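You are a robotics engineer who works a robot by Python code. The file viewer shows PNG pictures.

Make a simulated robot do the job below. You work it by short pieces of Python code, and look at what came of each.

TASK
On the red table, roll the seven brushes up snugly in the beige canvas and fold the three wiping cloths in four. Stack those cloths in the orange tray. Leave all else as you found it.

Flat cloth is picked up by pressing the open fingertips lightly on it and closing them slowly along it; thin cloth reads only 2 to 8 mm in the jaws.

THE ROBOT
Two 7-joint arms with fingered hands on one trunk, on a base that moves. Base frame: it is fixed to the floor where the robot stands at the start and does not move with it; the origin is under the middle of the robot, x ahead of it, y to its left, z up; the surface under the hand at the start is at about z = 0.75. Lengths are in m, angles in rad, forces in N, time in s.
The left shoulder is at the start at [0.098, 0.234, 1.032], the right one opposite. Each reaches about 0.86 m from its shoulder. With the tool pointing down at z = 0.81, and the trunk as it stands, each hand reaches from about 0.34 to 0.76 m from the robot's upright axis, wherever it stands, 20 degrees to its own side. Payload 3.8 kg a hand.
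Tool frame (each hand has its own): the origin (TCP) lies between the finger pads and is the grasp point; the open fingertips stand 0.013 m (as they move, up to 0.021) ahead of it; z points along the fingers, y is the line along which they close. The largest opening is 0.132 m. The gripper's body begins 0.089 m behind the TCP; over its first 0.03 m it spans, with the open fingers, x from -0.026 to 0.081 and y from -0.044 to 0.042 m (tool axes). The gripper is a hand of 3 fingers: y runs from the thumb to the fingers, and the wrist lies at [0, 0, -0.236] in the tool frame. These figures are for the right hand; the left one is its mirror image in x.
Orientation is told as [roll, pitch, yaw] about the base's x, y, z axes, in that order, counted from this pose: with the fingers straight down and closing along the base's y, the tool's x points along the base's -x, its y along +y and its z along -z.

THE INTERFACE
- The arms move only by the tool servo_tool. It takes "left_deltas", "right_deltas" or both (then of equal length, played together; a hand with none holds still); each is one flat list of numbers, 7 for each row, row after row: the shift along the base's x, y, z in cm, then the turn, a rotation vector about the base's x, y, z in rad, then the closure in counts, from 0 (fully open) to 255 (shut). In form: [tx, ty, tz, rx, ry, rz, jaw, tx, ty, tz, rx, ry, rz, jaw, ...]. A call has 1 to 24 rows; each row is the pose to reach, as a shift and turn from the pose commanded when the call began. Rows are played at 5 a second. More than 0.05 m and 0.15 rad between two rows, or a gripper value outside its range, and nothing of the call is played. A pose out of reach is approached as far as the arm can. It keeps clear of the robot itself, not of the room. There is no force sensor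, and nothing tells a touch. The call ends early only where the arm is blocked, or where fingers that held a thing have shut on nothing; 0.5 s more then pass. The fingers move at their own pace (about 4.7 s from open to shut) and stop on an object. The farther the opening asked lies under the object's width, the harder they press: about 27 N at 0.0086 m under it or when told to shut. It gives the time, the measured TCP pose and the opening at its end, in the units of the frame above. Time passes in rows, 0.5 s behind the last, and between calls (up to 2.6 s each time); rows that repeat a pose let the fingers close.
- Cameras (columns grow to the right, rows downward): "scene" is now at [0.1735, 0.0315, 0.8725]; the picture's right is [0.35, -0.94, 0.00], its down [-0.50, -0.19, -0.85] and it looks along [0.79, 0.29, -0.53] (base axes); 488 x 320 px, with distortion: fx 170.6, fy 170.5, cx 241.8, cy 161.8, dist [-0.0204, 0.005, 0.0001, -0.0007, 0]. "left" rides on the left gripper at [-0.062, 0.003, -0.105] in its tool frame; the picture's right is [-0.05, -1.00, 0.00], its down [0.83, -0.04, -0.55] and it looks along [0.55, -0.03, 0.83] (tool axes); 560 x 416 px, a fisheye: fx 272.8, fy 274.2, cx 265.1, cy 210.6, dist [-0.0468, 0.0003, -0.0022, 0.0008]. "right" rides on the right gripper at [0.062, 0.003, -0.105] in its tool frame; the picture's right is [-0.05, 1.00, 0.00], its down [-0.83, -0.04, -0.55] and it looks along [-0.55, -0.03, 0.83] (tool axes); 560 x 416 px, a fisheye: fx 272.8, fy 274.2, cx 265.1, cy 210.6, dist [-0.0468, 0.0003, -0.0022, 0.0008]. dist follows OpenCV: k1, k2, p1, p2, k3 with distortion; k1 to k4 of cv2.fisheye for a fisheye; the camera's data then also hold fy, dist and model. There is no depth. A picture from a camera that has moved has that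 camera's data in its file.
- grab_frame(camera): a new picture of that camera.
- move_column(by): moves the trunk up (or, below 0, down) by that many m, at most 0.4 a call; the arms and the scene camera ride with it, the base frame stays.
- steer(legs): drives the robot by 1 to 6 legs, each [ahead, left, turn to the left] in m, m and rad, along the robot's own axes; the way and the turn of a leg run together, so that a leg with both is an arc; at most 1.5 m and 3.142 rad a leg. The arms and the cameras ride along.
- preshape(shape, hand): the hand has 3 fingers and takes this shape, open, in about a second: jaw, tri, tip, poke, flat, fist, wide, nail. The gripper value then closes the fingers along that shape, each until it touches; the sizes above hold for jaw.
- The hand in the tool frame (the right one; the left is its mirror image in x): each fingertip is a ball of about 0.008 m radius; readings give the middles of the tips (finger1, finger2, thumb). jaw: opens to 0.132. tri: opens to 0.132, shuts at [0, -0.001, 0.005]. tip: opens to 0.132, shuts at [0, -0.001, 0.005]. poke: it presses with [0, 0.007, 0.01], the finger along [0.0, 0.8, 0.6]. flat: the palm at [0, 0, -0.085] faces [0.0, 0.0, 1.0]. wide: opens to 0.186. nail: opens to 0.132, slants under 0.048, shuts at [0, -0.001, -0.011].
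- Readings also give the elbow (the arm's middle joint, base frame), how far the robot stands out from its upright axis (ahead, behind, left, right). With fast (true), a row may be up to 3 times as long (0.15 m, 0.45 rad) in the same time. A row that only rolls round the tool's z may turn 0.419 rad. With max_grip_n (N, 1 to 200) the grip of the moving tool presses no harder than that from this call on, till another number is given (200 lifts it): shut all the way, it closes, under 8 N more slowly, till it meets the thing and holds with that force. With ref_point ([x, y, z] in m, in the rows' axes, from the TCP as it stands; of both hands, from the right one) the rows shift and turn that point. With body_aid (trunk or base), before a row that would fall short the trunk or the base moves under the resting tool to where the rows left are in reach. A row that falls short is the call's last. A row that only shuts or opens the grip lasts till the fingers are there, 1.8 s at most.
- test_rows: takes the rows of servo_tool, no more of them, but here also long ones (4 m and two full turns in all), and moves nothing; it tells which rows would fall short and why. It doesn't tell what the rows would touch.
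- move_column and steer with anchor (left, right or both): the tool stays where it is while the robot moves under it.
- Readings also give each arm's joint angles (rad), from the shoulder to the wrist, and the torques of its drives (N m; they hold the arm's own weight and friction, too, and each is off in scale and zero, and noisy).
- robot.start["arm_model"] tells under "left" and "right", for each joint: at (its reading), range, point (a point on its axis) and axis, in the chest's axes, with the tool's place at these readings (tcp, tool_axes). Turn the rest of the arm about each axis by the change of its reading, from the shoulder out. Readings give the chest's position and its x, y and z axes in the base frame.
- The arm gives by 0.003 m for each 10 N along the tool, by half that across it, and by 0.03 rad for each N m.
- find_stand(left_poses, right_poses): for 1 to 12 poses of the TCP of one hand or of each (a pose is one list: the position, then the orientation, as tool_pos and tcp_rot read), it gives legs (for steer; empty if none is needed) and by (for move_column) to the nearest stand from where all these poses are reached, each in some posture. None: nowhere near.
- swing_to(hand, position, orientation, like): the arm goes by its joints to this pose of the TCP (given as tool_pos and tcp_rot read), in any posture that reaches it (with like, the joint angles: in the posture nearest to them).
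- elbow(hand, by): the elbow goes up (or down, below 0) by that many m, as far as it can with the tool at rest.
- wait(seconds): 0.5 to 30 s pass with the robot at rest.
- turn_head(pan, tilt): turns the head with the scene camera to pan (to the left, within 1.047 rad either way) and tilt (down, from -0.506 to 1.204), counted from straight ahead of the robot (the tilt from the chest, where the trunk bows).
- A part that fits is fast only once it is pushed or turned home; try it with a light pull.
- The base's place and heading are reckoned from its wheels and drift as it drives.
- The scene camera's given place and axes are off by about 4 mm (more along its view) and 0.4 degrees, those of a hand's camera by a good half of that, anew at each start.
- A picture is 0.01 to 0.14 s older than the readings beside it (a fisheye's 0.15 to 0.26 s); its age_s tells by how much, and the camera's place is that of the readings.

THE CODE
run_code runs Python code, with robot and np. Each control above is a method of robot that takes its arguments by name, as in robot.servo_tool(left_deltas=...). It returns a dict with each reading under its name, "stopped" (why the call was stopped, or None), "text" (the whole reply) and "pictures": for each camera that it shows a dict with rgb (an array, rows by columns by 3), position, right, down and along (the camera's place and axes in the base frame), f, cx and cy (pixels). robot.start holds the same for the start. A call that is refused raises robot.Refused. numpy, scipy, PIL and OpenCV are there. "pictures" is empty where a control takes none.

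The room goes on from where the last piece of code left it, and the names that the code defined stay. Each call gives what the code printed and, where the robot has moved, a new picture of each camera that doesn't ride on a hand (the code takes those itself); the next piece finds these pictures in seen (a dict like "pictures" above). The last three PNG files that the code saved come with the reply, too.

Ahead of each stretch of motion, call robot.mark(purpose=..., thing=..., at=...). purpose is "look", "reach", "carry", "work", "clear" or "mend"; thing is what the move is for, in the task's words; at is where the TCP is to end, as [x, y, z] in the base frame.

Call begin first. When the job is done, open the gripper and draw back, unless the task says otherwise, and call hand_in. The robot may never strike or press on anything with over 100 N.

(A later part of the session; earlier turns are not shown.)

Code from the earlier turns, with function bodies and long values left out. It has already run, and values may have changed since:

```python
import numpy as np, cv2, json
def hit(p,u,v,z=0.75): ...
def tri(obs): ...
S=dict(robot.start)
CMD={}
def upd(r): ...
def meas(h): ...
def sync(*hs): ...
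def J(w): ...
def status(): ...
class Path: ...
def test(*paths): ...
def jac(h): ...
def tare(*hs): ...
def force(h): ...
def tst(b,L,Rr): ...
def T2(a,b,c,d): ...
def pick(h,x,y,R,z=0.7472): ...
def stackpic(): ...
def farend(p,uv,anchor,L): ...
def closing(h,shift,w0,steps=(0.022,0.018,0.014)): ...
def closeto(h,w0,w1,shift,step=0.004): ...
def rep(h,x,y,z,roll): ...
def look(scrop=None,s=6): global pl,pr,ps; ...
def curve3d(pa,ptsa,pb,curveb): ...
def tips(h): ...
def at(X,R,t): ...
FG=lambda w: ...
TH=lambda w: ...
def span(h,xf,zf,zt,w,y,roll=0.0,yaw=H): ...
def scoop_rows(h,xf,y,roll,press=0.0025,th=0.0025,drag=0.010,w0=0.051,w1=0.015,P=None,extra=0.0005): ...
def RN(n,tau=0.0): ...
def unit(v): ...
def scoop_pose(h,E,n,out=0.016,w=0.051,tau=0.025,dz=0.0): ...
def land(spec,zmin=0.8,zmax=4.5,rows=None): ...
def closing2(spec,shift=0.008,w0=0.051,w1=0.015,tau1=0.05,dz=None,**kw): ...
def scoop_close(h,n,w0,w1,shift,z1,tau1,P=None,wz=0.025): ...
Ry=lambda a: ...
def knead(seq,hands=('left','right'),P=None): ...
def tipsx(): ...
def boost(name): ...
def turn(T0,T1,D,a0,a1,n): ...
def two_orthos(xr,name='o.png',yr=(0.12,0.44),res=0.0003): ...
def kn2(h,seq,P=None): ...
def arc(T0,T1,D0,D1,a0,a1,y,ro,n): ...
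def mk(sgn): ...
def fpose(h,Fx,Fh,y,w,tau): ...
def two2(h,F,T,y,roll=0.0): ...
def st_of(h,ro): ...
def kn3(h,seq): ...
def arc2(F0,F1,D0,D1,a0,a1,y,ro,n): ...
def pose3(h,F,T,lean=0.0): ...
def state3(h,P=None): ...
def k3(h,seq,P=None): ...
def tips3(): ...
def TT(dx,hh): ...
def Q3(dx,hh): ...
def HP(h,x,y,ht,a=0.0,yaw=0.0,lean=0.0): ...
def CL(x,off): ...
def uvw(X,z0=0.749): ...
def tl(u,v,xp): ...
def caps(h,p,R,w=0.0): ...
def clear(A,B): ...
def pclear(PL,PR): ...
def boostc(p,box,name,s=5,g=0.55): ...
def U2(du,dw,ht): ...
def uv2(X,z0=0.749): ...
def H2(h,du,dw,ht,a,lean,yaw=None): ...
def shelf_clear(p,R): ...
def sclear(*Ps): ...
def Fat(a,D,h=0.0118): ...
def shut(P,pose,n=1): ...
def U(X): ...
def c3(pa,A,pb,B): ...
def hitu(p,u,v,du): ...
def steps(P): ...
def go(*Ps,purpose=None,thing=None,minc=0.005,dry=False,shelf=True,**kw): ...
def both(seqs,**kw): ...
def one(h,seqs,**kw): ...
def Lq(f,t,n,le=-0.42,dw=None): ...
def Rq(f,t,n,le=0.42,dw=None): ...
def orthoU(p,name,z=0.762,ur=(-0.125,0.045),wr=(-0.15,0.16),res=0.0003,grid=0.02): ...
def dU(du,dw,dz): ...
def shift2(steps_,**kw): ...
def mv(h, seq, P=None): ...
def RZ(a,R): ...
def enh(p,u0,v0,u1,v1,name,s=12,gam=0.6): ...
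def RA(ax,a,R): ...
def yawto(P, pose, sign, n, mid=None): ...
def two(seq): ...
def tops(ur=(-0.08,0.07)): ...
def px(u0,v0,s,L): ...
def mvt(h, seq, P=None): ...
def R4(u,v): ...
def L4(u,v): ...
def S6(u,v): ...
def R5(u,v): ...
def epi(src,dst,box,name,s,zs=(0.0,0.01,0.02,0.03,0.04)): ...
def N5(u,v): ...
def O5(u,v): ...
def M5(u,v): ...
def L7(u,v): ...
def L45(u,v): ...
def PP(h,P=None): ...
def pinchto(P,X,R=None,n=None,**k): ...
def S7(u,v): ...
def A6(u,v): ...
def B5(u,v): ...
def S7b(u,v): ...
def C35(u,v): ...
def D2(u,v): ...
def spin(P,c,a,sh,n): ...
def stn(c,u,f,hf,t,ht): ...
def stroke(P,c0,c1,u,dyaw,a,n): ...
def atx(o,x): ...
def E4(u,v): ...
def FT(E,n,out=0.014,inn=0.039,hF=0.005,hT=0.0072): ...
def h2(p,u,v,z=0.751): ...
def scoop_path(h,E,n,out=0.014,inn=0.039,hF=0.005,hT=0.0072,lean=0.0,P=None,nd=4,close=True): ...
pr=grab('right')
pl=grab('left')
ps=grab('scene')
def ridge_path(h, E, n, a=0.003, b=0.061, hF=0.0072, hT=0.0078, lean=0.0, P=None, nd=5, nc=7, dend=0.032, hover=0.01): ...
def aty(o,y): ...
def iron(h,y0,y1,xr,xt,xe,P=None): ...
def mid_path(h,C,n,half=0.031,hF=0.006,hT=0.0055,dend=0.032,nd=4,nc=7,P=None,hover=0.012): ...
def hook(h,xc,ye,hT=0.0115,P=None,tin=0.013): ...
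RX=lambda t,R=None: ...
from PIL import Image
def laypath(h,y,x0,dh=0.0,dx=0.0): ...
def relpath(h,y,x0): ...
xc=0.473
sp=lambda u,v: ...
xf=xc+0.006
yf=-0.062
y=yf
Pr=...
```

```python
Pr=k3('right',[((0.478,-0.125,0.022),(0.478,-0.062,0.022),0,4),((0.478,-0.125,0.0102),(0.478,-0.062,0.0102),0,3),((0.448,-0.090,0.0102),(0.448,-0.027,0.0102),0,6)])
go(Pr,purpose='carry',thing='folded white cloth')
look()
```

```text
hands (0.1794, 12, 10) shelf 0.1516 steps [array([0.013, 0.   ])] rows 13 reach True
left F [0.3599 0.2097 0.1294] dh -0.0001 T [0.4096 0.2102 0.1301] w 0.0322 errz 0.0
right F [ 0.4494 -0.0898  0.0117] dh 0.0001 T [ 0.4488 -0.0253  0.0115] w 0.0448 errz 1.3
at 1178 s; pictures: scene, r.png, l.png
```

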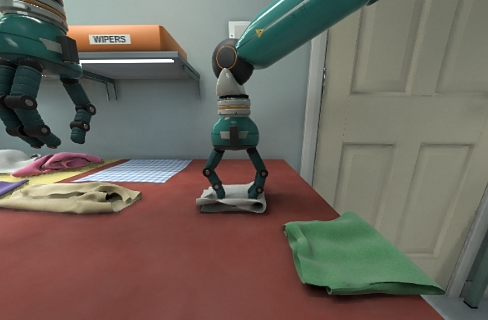

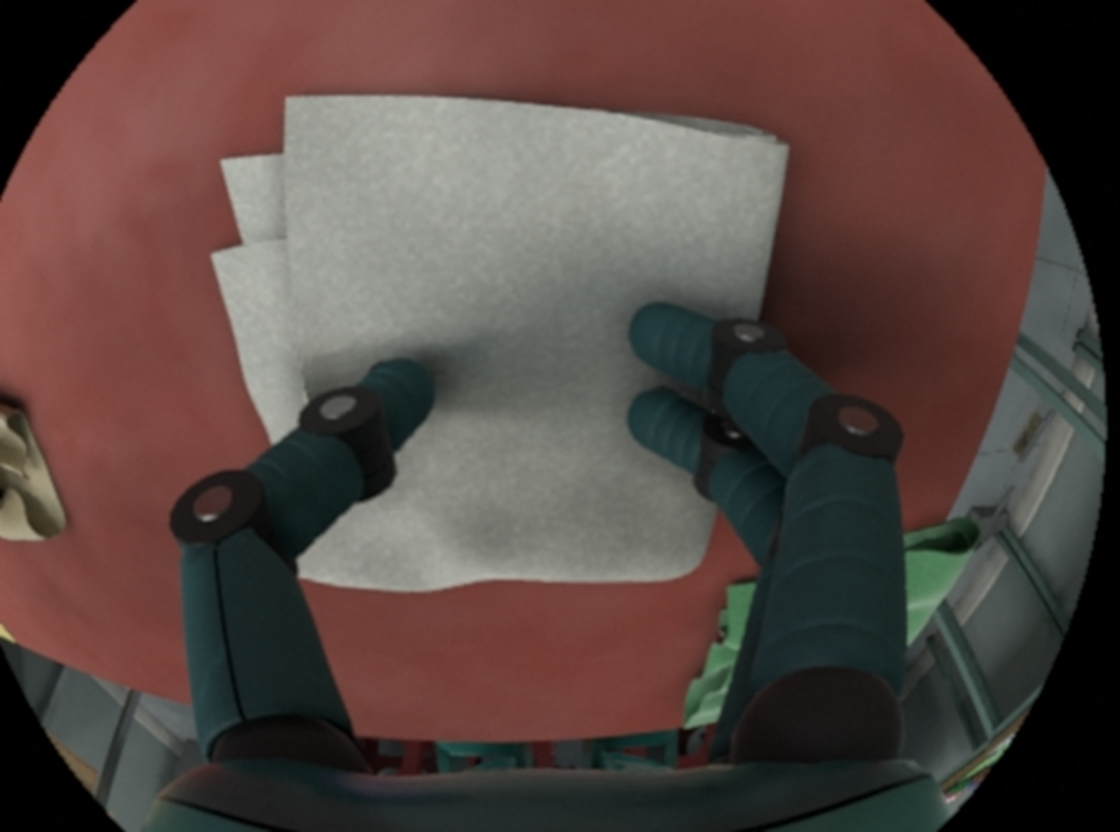

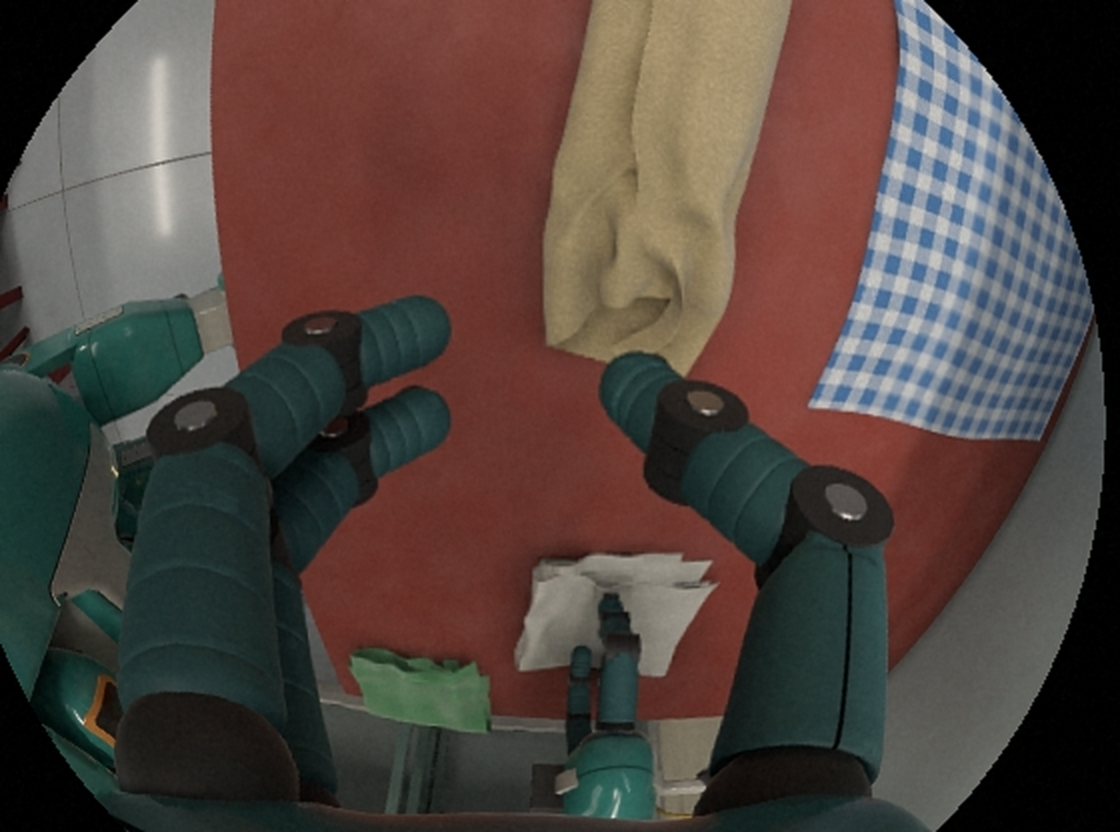

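```python
Pr=k3('right',[((0.405,-0.074,0.0102),(0.405,-0.011,0.0102),0,5),((0.300,-0.074,0.0098),(0.300,-0.011,0.0098),0,10)])
go(Pr,purpose='carry',thing='folded white cloth')
Pr=k3('right',[((0.300,-0.074,0.035),(0.300,-0.011,0.035),0,3)])
yawto(Pr,pose3('right',(0.49,-0.39,0.11),(0.552,-0.39,0.11)),-1,15,mid=(0,0,0.03))
Pl=Path('left').hold(4)
yawto(Pl,pose3('left',(0.57,0.15,0.075),(0.57,0.25,0.07),0.5),+1,14)
go(Pl,Pr,purpose='reach',thing='blue cloth')
look()
```

```text
hands (0.1555, 12, 10) shelf 0.157 steps [array([0.011, 0.   ])] rows 15 reach True
left F [0.3601 0.2097 0.1295] dh -0.0001 T [0.4098 0.2102 0.1302] w 0.0322 errz 0.1
right F [ 0.3011 -0.0737  0.0113] dh -0.0004 T [ 0.3011 -0.009   0.0113] w 0.0454 errz 1.3
hands (0.1735, 12, 10) shelf 0.0701 steps [array([0.02 , 0.119]), array([0.042, 0.105])] rows 18 reach True
left F [0.571  0.1491 0.0752] dh -0.012 T [0.57   0.2499 0.0704] w 0.0824 errz 0.6
right F [ 0.4896 -0.3902  0.1104] dh -0.0004 T [ 0.5526 -0.3905  0.1086] w 0.0446 errz -0.1
at 1185 s; pictures: scene, r.png, l.png
```

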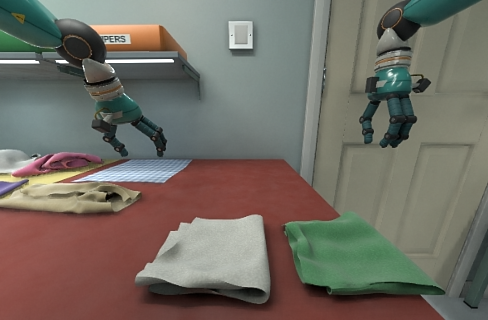

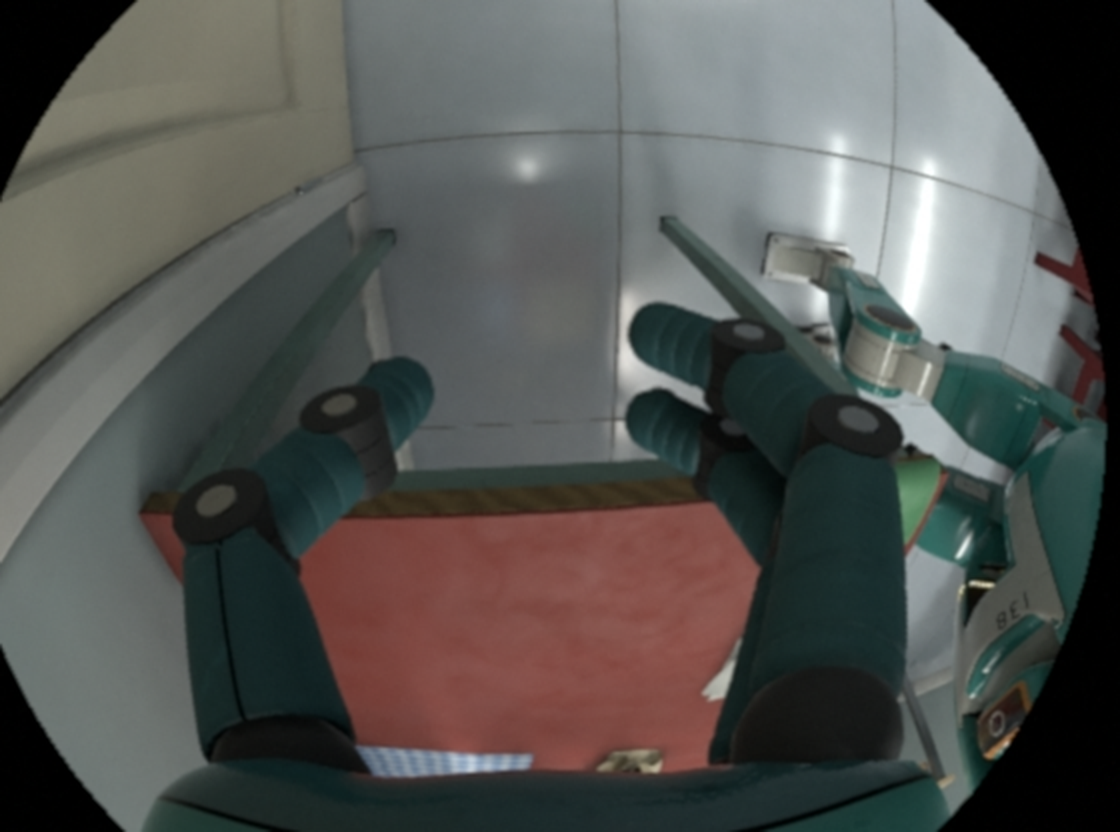

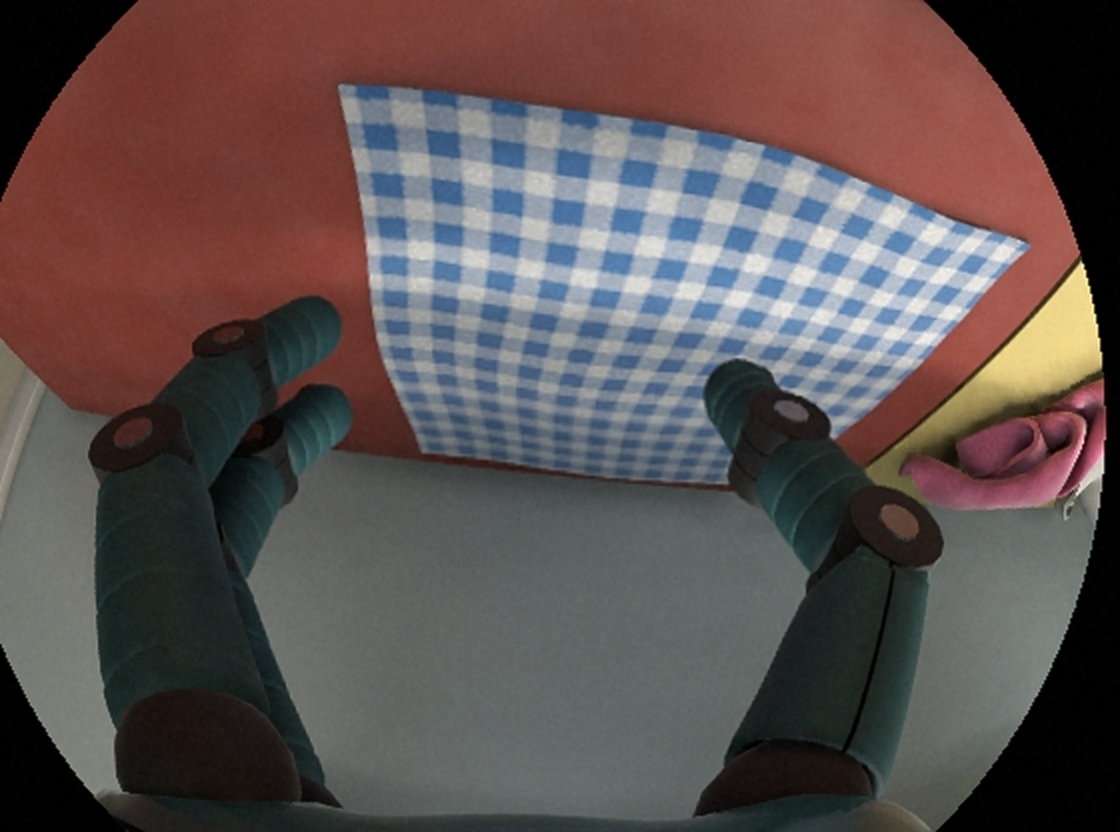

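```python
for n,uv in dict(NR=(338,84),NL=(1030,245),FR=(420,452),r1=(372,290),r2=(383,360),n1=(700,130)).items(): print(n,h2(pl,*uv,z=0.749).round(4))
status()
Pl=k3('left',[((0.648,0.150,0.030),(0.648,0.25,0.024),0.5,6),((0.648,0.150,0.0116),(0.648,0.25,0.0058),0.5,4),((0.640,0.05,0.0116),(0.640,0.15,0.0058),0.5,10)])
go(Pl,dry=True)
```

```text
NR [0.5311 0.1356 0.749 ]
NL [0.5367 0.3876 0.749 ]
FR [0.7833 0.1282 0.749 ]
r1 [0.626  0.1301 0.749 ]
r2 [0.6777 0.1249 0.749 ]
n1 [0.5397 0.2396 0.749 ]
left pos [0.5682 0.1991 0.8248] err [ 0.5 -0.7  0.6] z [ 0.48 -0.06 -0.87] y [-0.01 -1.    0.07] w 0.0824 q [ 2.4   1.39 -2.06  1.86 -1.75  0.78  2.65] elb [0.2461, 0.393, 1.1491]
right pos [ 0.5211 -0.3903  0.8652] err [ 0.5 -0.3 -0.1] z [-0.03  0.   -1.  ] y [-1.   -0.    0.03] w 0.0446 q [ 2.48  1.31 -2.08  1.46 -1.09  1.33  0.48] elb [0.2581, -0.503, 1.1669]
t 1185.2 base [-0.0584, -0.0661, -0.004] chest [-0.0083, -0.0657, 1.0335] stopped None
hands (0.412, 4, 12) shelf 0.0379 steps [array([0.015, 0.002])] rows 20 reach True
NOT RUN
at 1185 s; pictures: scene
```

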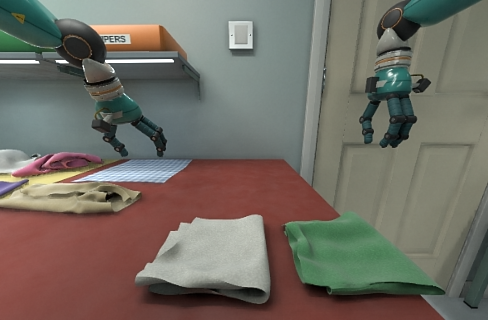

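```python
print([j['range'] for j in robot.start['arm_model']['left']['joints']] if 'joints' in robot.start['arm_model']['left'] else robot.start['arm_model']['left'].keys())
def bluedrag(xa=0.645):
    s=lambda dx,dy,n,dz=0:((xa+dx,0.148+dy,0.0116+dz),(xa+dx,0.245+dy,0.0058+dz),0.5,n)
    return [s(0,0,3,0.018),s(0,0,1),s(-0.01,-0.12,3),s(-0.025,-0.26,4),s(-0.118,-0.355,4)]
Pl=k3('left',bluedrag())
r=test(Pl)
```

```text
dict_keys(['at', 'range', 'point', 'axis', 'slides', 'tcp', 'tool_axes'])
every row is in reach
left fingertips at the last pose, as now bent (base frame): [[0.517, -0.209, 0.753], [0.538, -0.209, 0.765], [0.527, -0.108, 0.753]]
at 1185 s; pictures: scene
```

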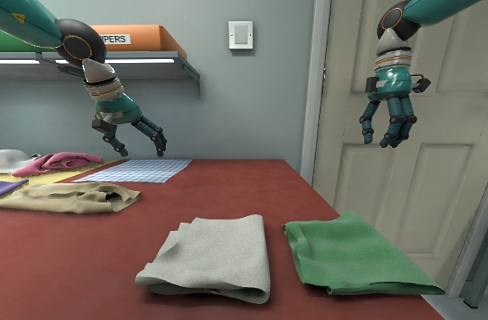

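```python
print(robot.start['arm_model']['left']['range'])
xa=0.648
sb=lambda dx,dy,n,dz=0:((xa+dx,0.146+dy,0.0112+dz),(xa+dx,0.243+dy,0.0056+dz),0.5,n)
Pl=k3('left',[sb(0,0,6,0.018),sb(0,0,4)])
if go(Pl,purpose='reach',thing='blue cloth'):
    Pl=k3('left',[sb(-0.005,-0.05,6)])
    go(Pl,purpose='carry',thing='blue cloth')
status(); look()
```

```text
[[-1.15192, 2.96706], [-0.40143, 2.56563], [-2.56563, 2.56563], [0.03491, 2.51327], [-2.86234, 2.86234], [-2.00713, 2.00713], [-3.00197, 3.00197]]
hands (0.4788, 1, 12) shelf 0.0384 steps [array([0.015, 0.002])] rows 10 reach True
left F [0.6491 0.1455 0.014 ] dh -0.0121 T [0.6499 0.2432 0.0084] w 0.0797 errz 2.7
right F [ 0.4893 -0.3904  0.1104] dh -0.0004 T [ 0.5524 -0.3905  0.1086] w 0.0446 errz -0.1
hands (0.4535, 4, 12) shelf 0.0538 steps [array([0.008, 0.002])] rows 6 reach True
left F [0.644  0.0977 0.0132] dh -0.0121 T [0.6447 0.1956 0.0084] w 0.0803 errz 2.3
right F [ 0.4894 -0.3902  0.1109] dh -0.0005 T [ 0.5524 -0.3903  0.1091] w 0.0446 errz 0.4
left pos [0.642  0.1457 0.7624] err [1.3 1.4 2.3] z [ 0.48 -0.06 -0.87] y [-0.01 -1.    0.06] w 0.0803 q [ 2.22  1.06 -2.01  1.49 -1.7   0.69  2.64] elb [0.3169, 0.319, 1.1079]
right pos [ 0.5209 -0.3902  0.8657] err [ 0.3 -0.2  0.4] z [-0.02  0.   -1.  ] y [-1.   -0.    0.02] w 0.0446 q [ 2.48  1.3  -2.08  1.46 -1.1   1.32  0.48] elb [0.2581, -0.502, 1.168]
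t 1189.1 base [-0.0584, -0.0661, -0.004] chest [-0.0091, -0.0659, 1.0349] stopped None
at 1189 s; pictures: scene, r.png, l.png
```

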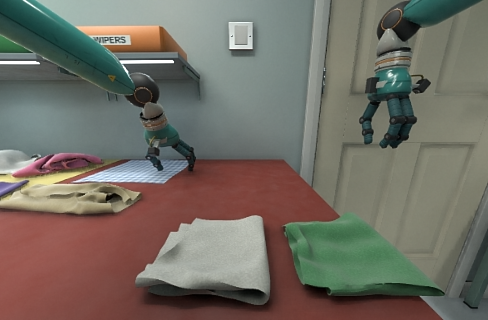

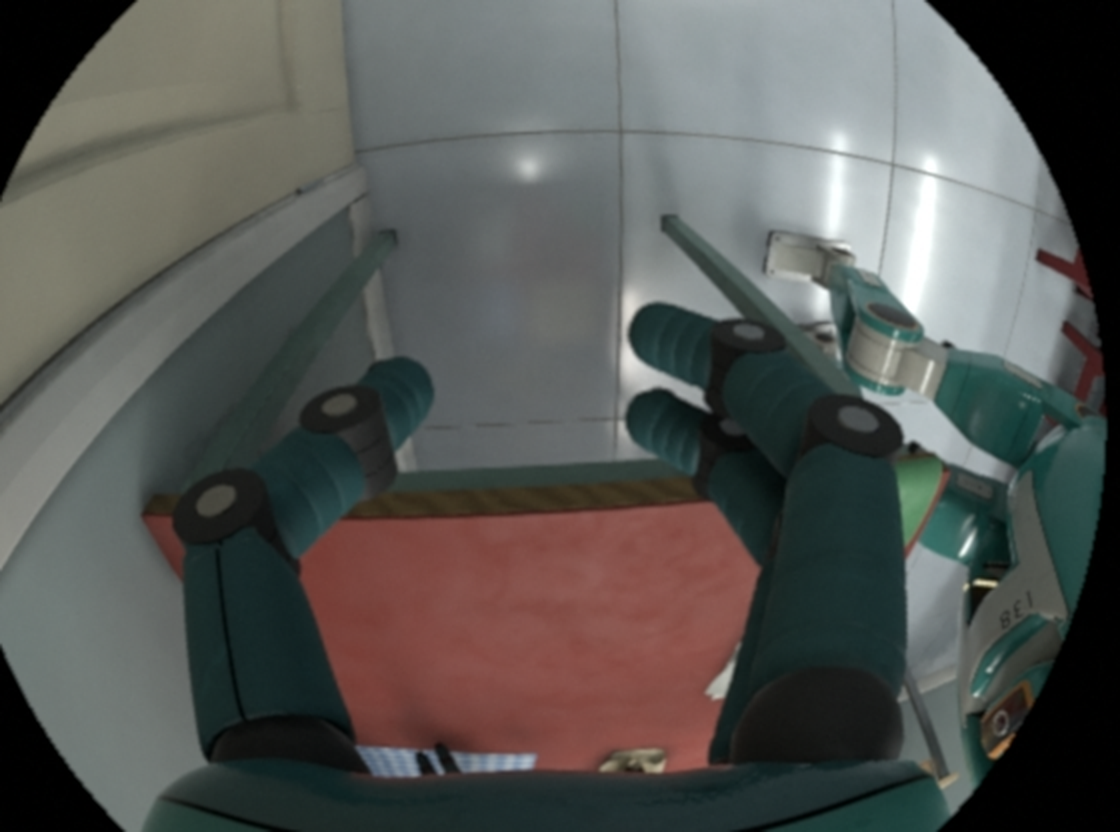

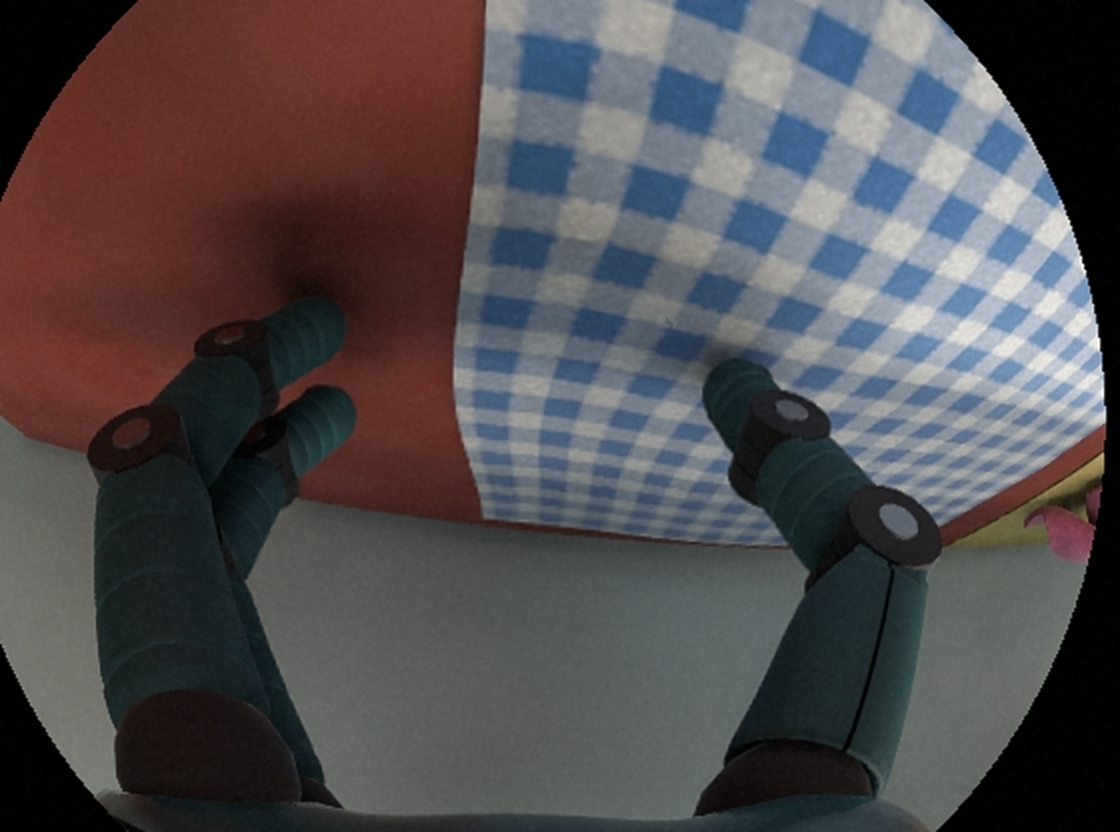

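```python
xa=0.628; ln=0.38
sb=lambda dx,dy,n,dz=0:((xa+dx,0.150+dy,0.0066+0.012*np.sin(ln)+dz),(xa+dx,0.225+dy,0.0066+dz),ln,n)
Pl=k3('left',[((0.640,0.105,0.024),(0.640,0.195,0.018),0.48,2),sb(0,0,5,0.012),sb(0,0,3)])
if go(Pl,purpose='mend',thing='blue cloth'):
    Pl=k3('left',[sb(-0.013,-0.016,5)])
    go(Pl,purpose='carry',thing='blue cloth')
look()
```

```text
hands (0.4545, 5, 12) shelf 0.0293 steps [array([0.008, 0.02 ])] rows 10 reach True
left F [0.6288 0.15   0.0137] dh -0.009 T [0.6283 0.2244 0.0086] w 0.0578 errz 2.2
right F [ 0.4893 -0.3903  0.111 ] dh -0.0005 T [ 0.5523 -0.3904  0.1092] w 0.0446 errz 0.5
hands (0.4798, 5, 12) shelf 0.0408 steps [array([0.004, 0.001])] rows 5 reach True
left F [0.6168 0.1348 0.0134] dh -0.009 T [0.6175 0.2107 0.0085] w 0.0594 errz 2.0
right F [ 0.4894 -0.3901  0.1107] dh -0.0005 T [ 0.5524 -0.3902  0.1089] w 0.0446 errz 0.2
at 1193 s; pictures: scene, r.png, l.png
```

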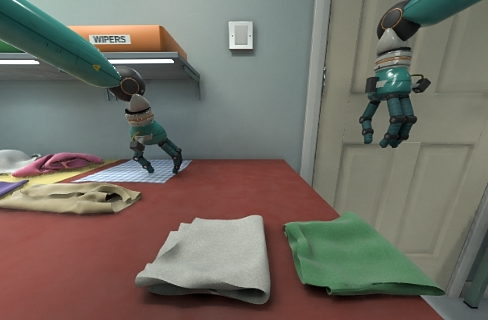

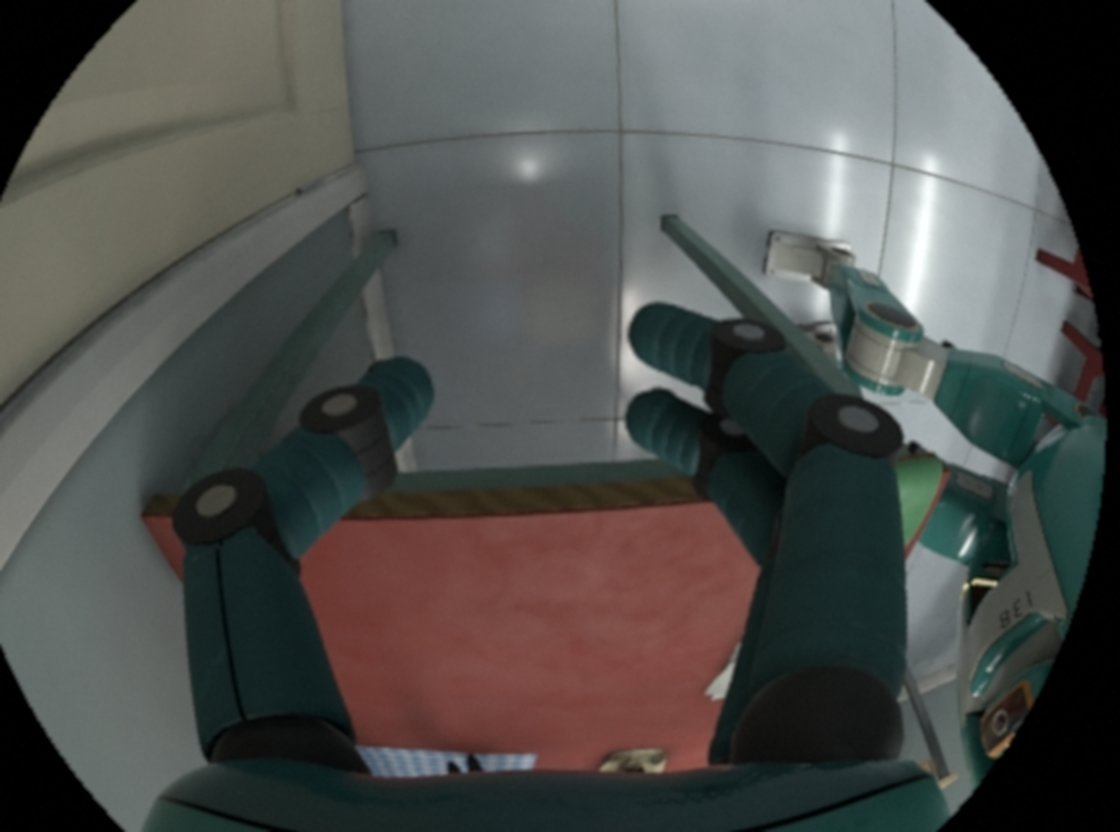

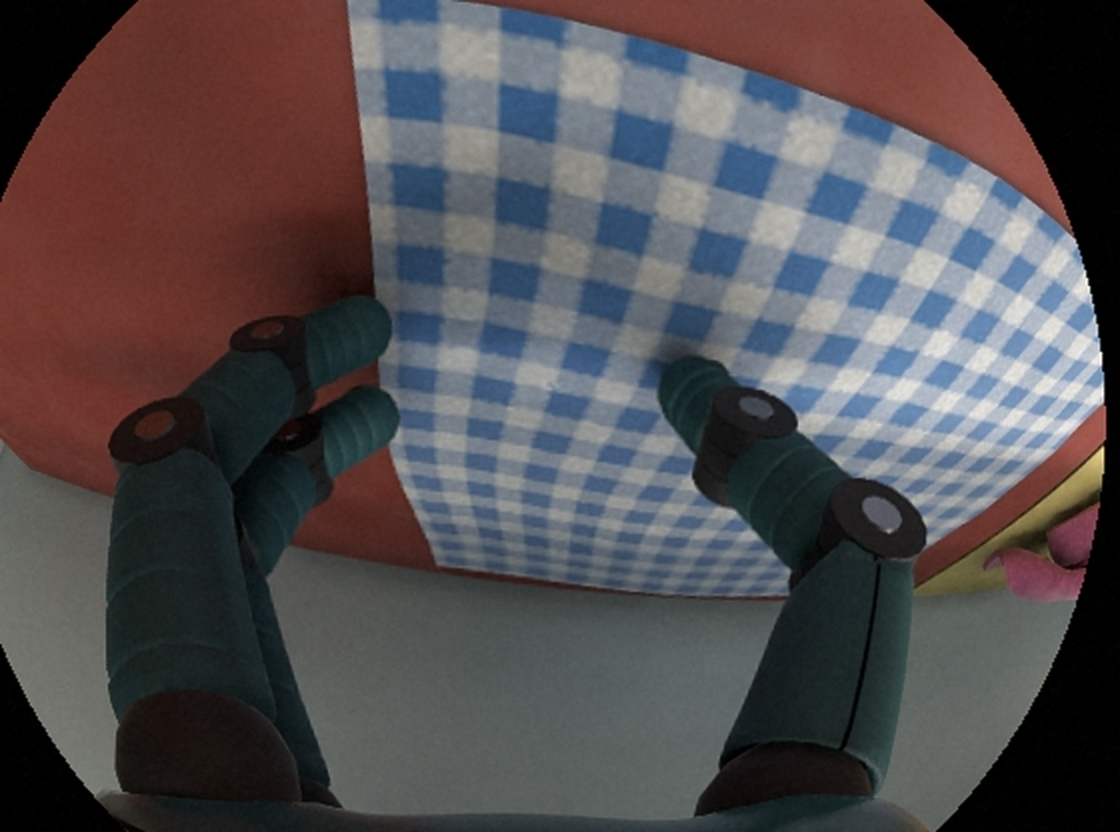

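```python
b0=h2(pl,436,565,0.749); b1=h2(pl,349,5,0.749); print(b0,b1)
Pl=k3('left',[((0.615,0.134,0.018),(0.615,0.209,0.0068),ln,2),((0.611,0.114,0.018),(0.611,0.189,0.0068),ln,5)])
go(Pl,purpose='carry',thing='blue cloth')
look()
```

```text
[0.7864 0.1288 0.749 ] [0.5334 0.1383 0.749 ]
hands (0.4613, 4, 12) shelf 0.0467 steps [array([0.004, 0.045])] rows 7 reach True
left F [0.6122 0.1156 0.0204] dh -0.009 T [0.6129 0.1907 0.0091] w 0.0589 errz 2.3
right F [ 0.4894 -0.3903  0.1107] dh -0.0005 T [ 0.5524 -0.3904  0.1089] w 0.0446 errz 0.2
at 1195 s; pictures: scene, r.png, l.png
```

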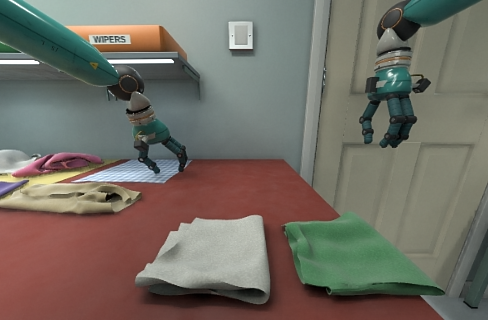

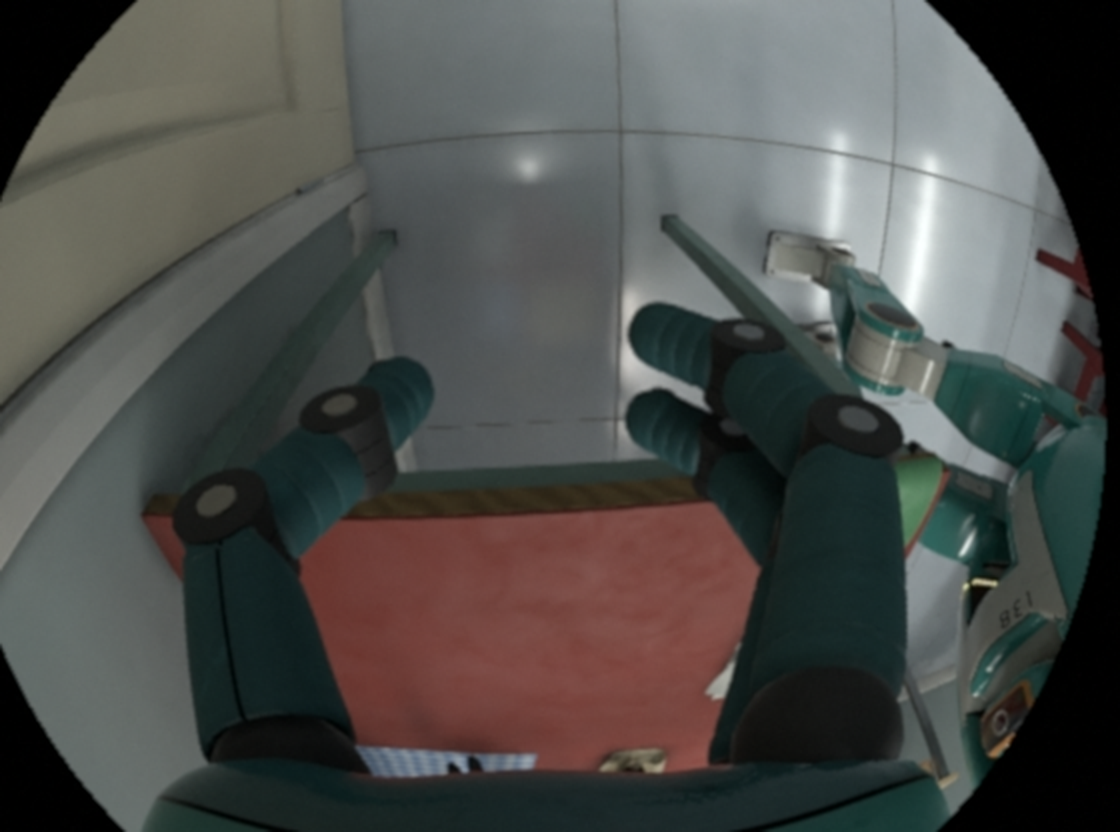

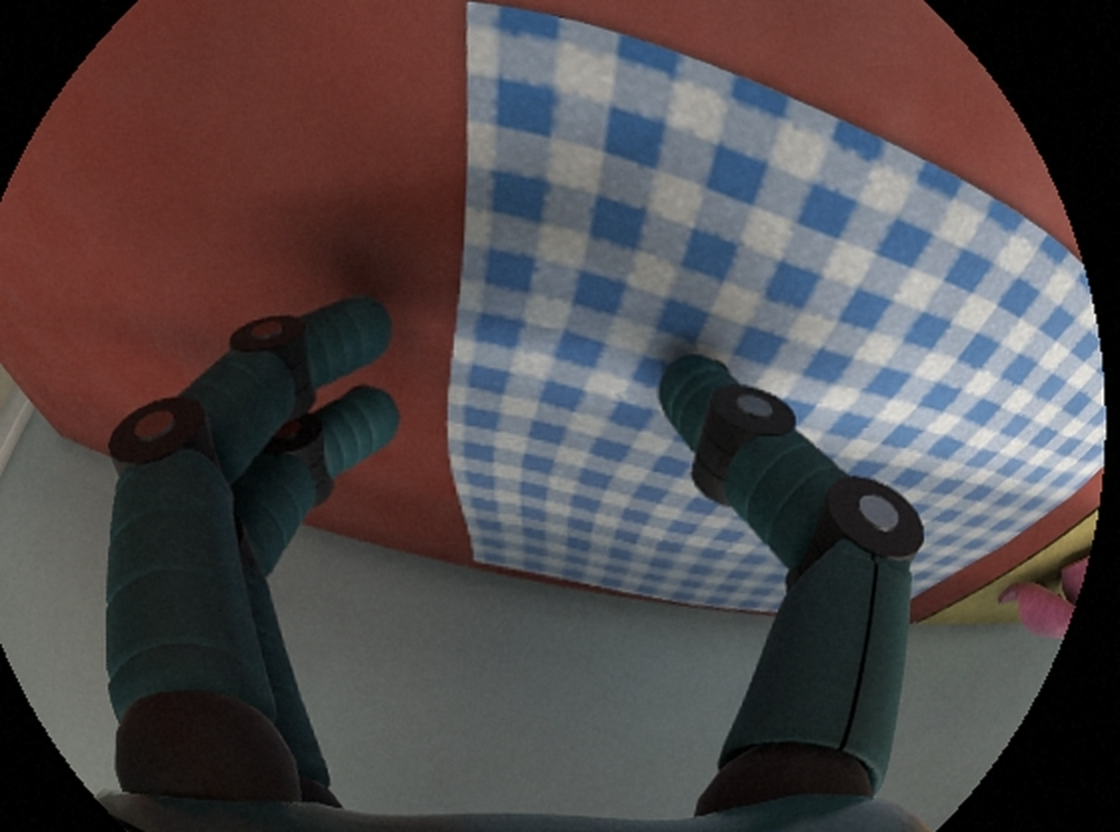

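```python
ln=0.10
sb=lambda dx,dy,n,dz=0:((0.564+dx,0.153+dy,0.0058+0.012*np.sin(ln)+dz),(0.558+dx,0.285+dy,0.0058+dz),ln,n)
Pl=k3('left',[((0.595,0.125,0.026),(0.595,0.22,0.020),0.38,4),((0.570,0.146,0.024),(0.565,0.27,0.020),0.2,5),sb(0,0,3,0.008),sb(0,0,3)])
if go(Pl,purpose='mend',thing='blue cloth'):
    Pl=k3('left',[sb(-0.018,-0.008,4)])
    go(Pl,purpose='carry',thing='blue cloth')
look()
```

```text
hands (0.4628, 5, 12) shelf 0.0229 steps [array([0.009, 0.038])] rows 15 reach True
left F [0.5638 0.1528 0.0084] dh -0.0033 T [0.5587 0.2856 0.0076] w 0.1157 errz 1.7
right F [ 0.4894 -0.3903  0.1108] dh -0.0005 T [ 0.5524 -0.3904  0.109 ] w 0.0446 errz 0.3
hands (0.4936, 4, 12) shelf 0.0318 steps [array([0.005, 0.   ])] rows 4 reach True
left F [0.5459 0.1452 0.0077] dh -0.0033 T [0.5411 0.278  0.007 ] w 0.1161 errz 1.1
right F [ 0.4895 -0.3903  0.1107] dh -0.0004 T [ 0.5525 -0.3904  0.1089] w 0.0446 errz 0.2
at 1199 s; pictures: scene, r.png, l.png
```

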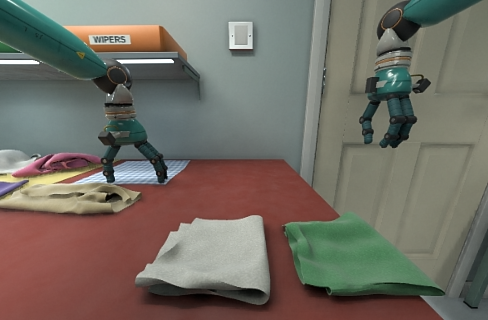

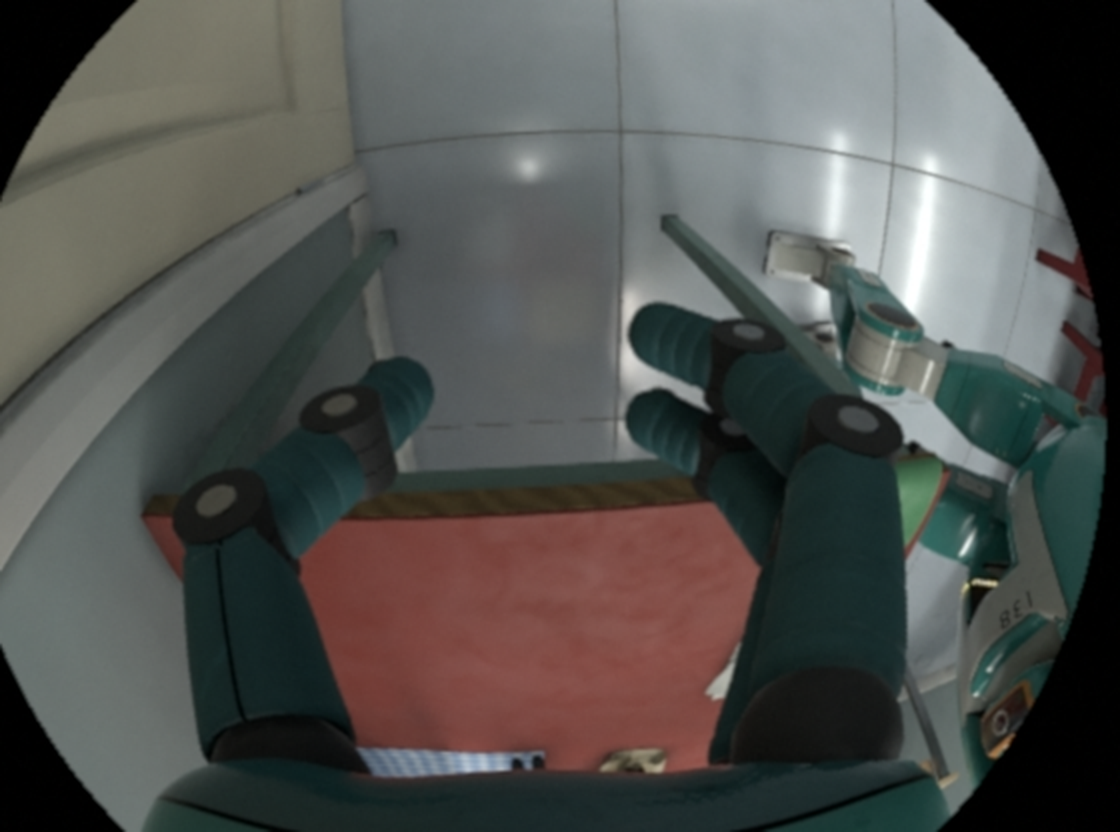

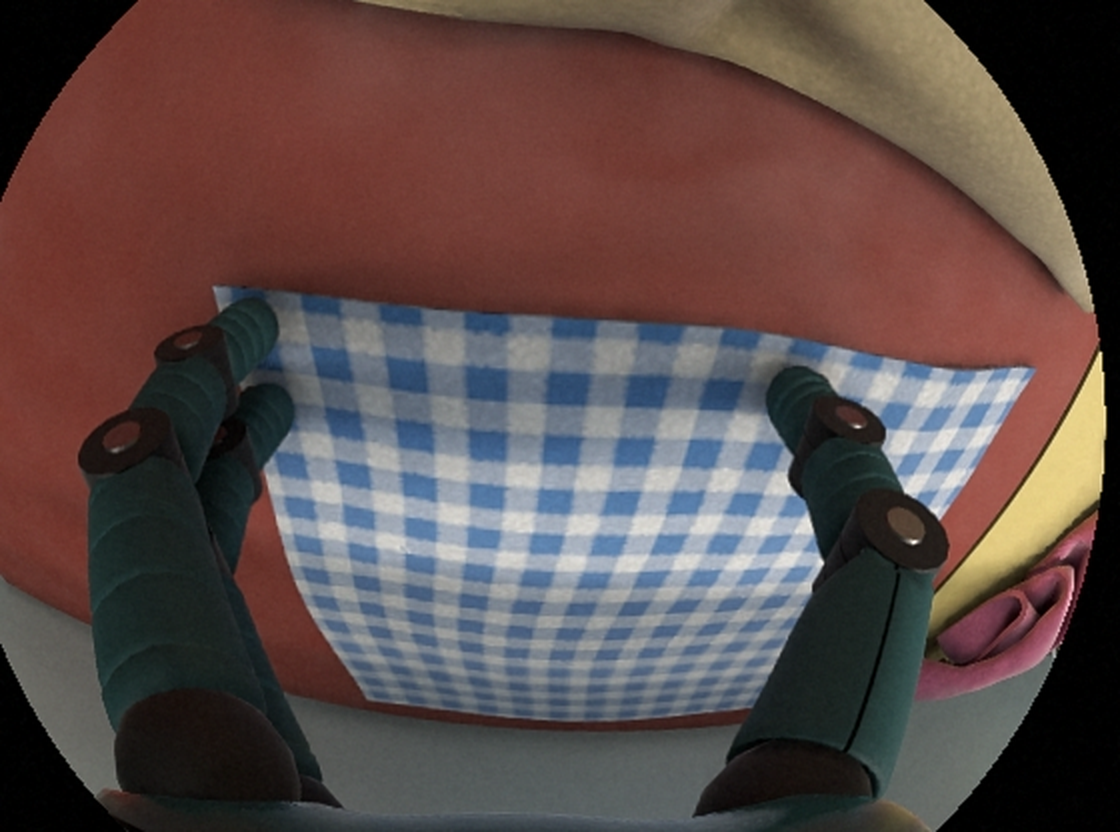

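```python
for n,uv in dict(NR=(213,286),NL=(1035,369),FR=(366,700),n1=(600,320),roll1=(620,33),roll2=(900,155),roll3=(1085,310),roll0=(370,4)).items(): print(n,h2(pl,*uv,z=0.749).round(4))
Pl=k3('left',[sb(-0.02,-0.12,3),sb(-0.025,-0.265,4),sb(-0.118,-0.357,4)])
r=test(Pl)
```

```text
NR [0.5249 0.1291 0.749 ]
NL [0.5171 0.3847 0.749 ]
FR [0.7828 0.1345 0.749 ]
n1 [0.5286 0.225  0.749 ]
roll1 [0.4647 0.2202 0.749 ]
roll2 [0.4729 0.2884 0.749 ]
roll3 [0.4874 0.4033 0.749 ]
roll0 [0.4606 0.1722 0.749 ]
every row is in reach
left fingertips at the last pose, as now bent (base frame): [[0.435, -0.205, 0.753], [0.458, -0.203, 0.756], [0.44, -0.072, 0.754]]
at 1199 s; pictures: scene
```

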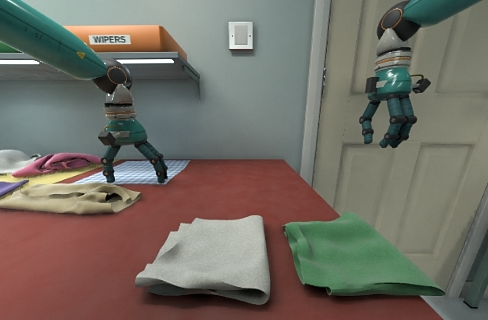

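```python
ln=0.04
Pl=k3('left',[sb(-0.018,-0.020,3,-0.0004),sb(-0.018,-0.055,5,-0.0004)])
go(Pl,purpose='carry',thing='blue cloth')
look()
```

```text
hands (0.4497, 4, 12) shelf 0.0309 steps [array([0.007, 0.02 ])] rows 8 reach True
left F [0.5463 0.099  0.007 ] dh -0.002 T [0.5404 0.2319 0.0074] w 0.1163 errz 1.6
right F [ 0.4893 -0.3902  0.1108] dh -0.0005 T [ 0.5523 -0.3903  0.109 ] w 0.0446 errz 0.3
at 1201 s; pictures: scene, r.png, l.png
```

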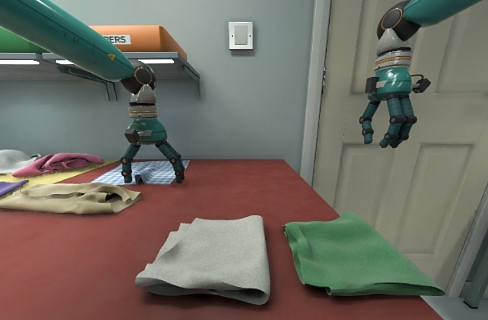

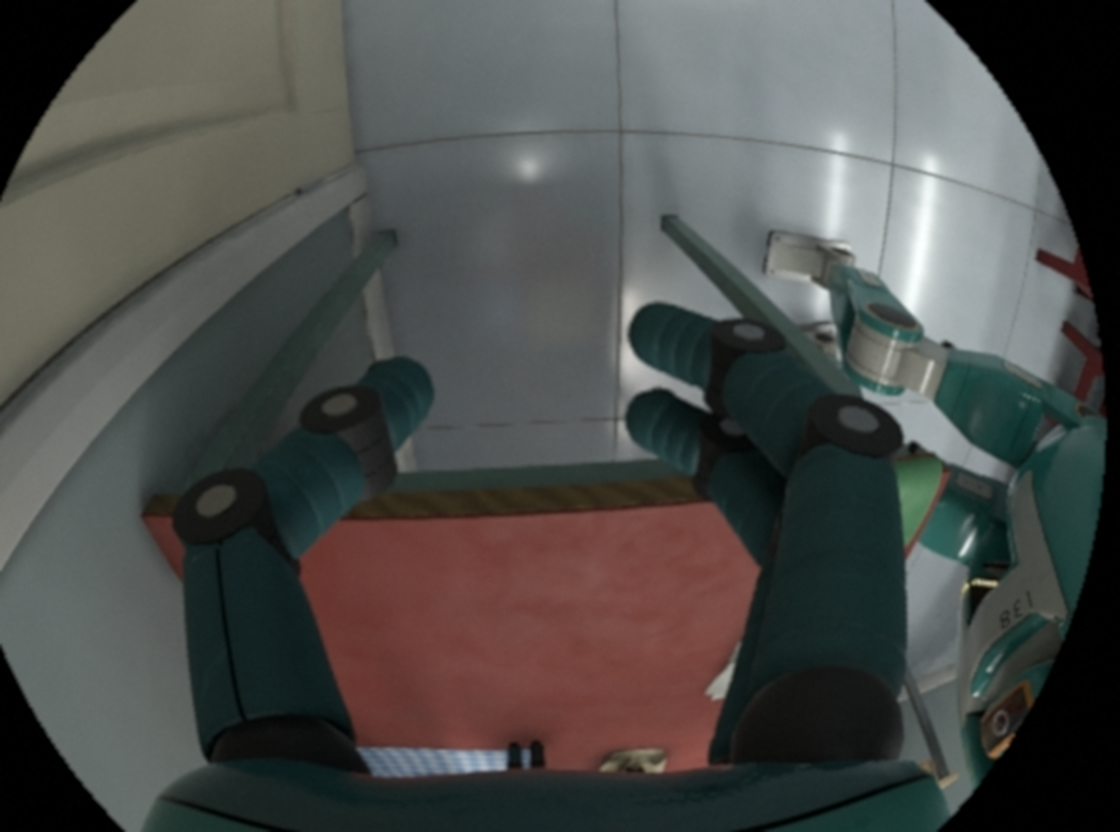

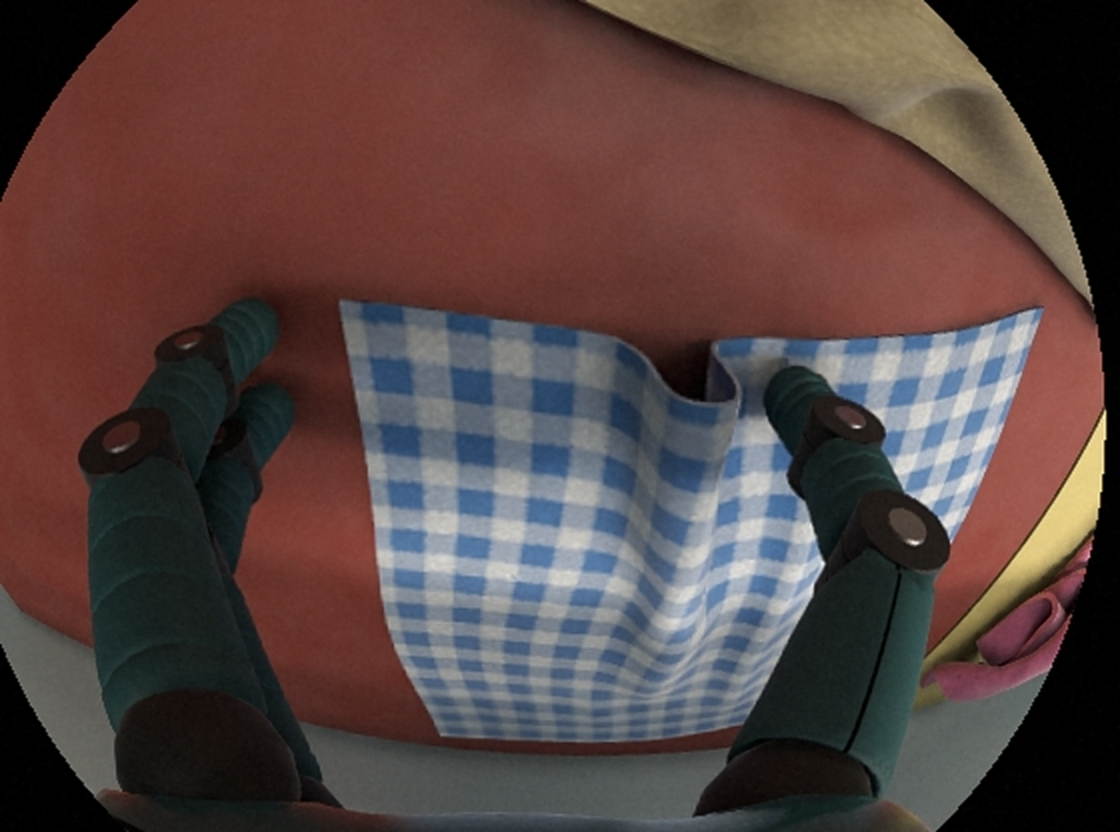

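```python
Pl=k3('left',[((0.546,0.098,0.045),(0.540,0.230,0.045),0.25,4)])
yawto(Pl,pose3('left',(0.455,0.075,0.05),(0.585,0.125,0.05),0.0),-1,11)
if go(Pl,purpose='mend',thing='blue cloth'):
    r=robot.preshape(shape='wide',hand='left'); upd(r); sync('left')
    p,R=meas('left')[:2]; print((R.T@(tips('left')-p).T).T.round(4), CMD['left'][2], S['left_width'])
look()
```

```text
hands (0.3859, 12, 12) shelf 0.0197 steps [array([0.01 , 0.116])] rows 15 reach True
left F [0.4564 0.0748 0.0502] dh 0.0003 T [0.5875 0.1258 0.0501] w 0.122 errz 0.0
right F [ 0.4896 -0.39    0.1105] dh -0.0004 T [ 0.5526 -0.3901  0.1087] w 0.0446 errz 0.0
[[-0.0119  0.1011 -0.0117]
 [ 0.0123  0.1009 -0.012 ]
 [-0.0003 -0.1008 -0.0151]] 18.785375722503964 0.1856
at 1206 s; pictures: scene, r.png, l.png
```

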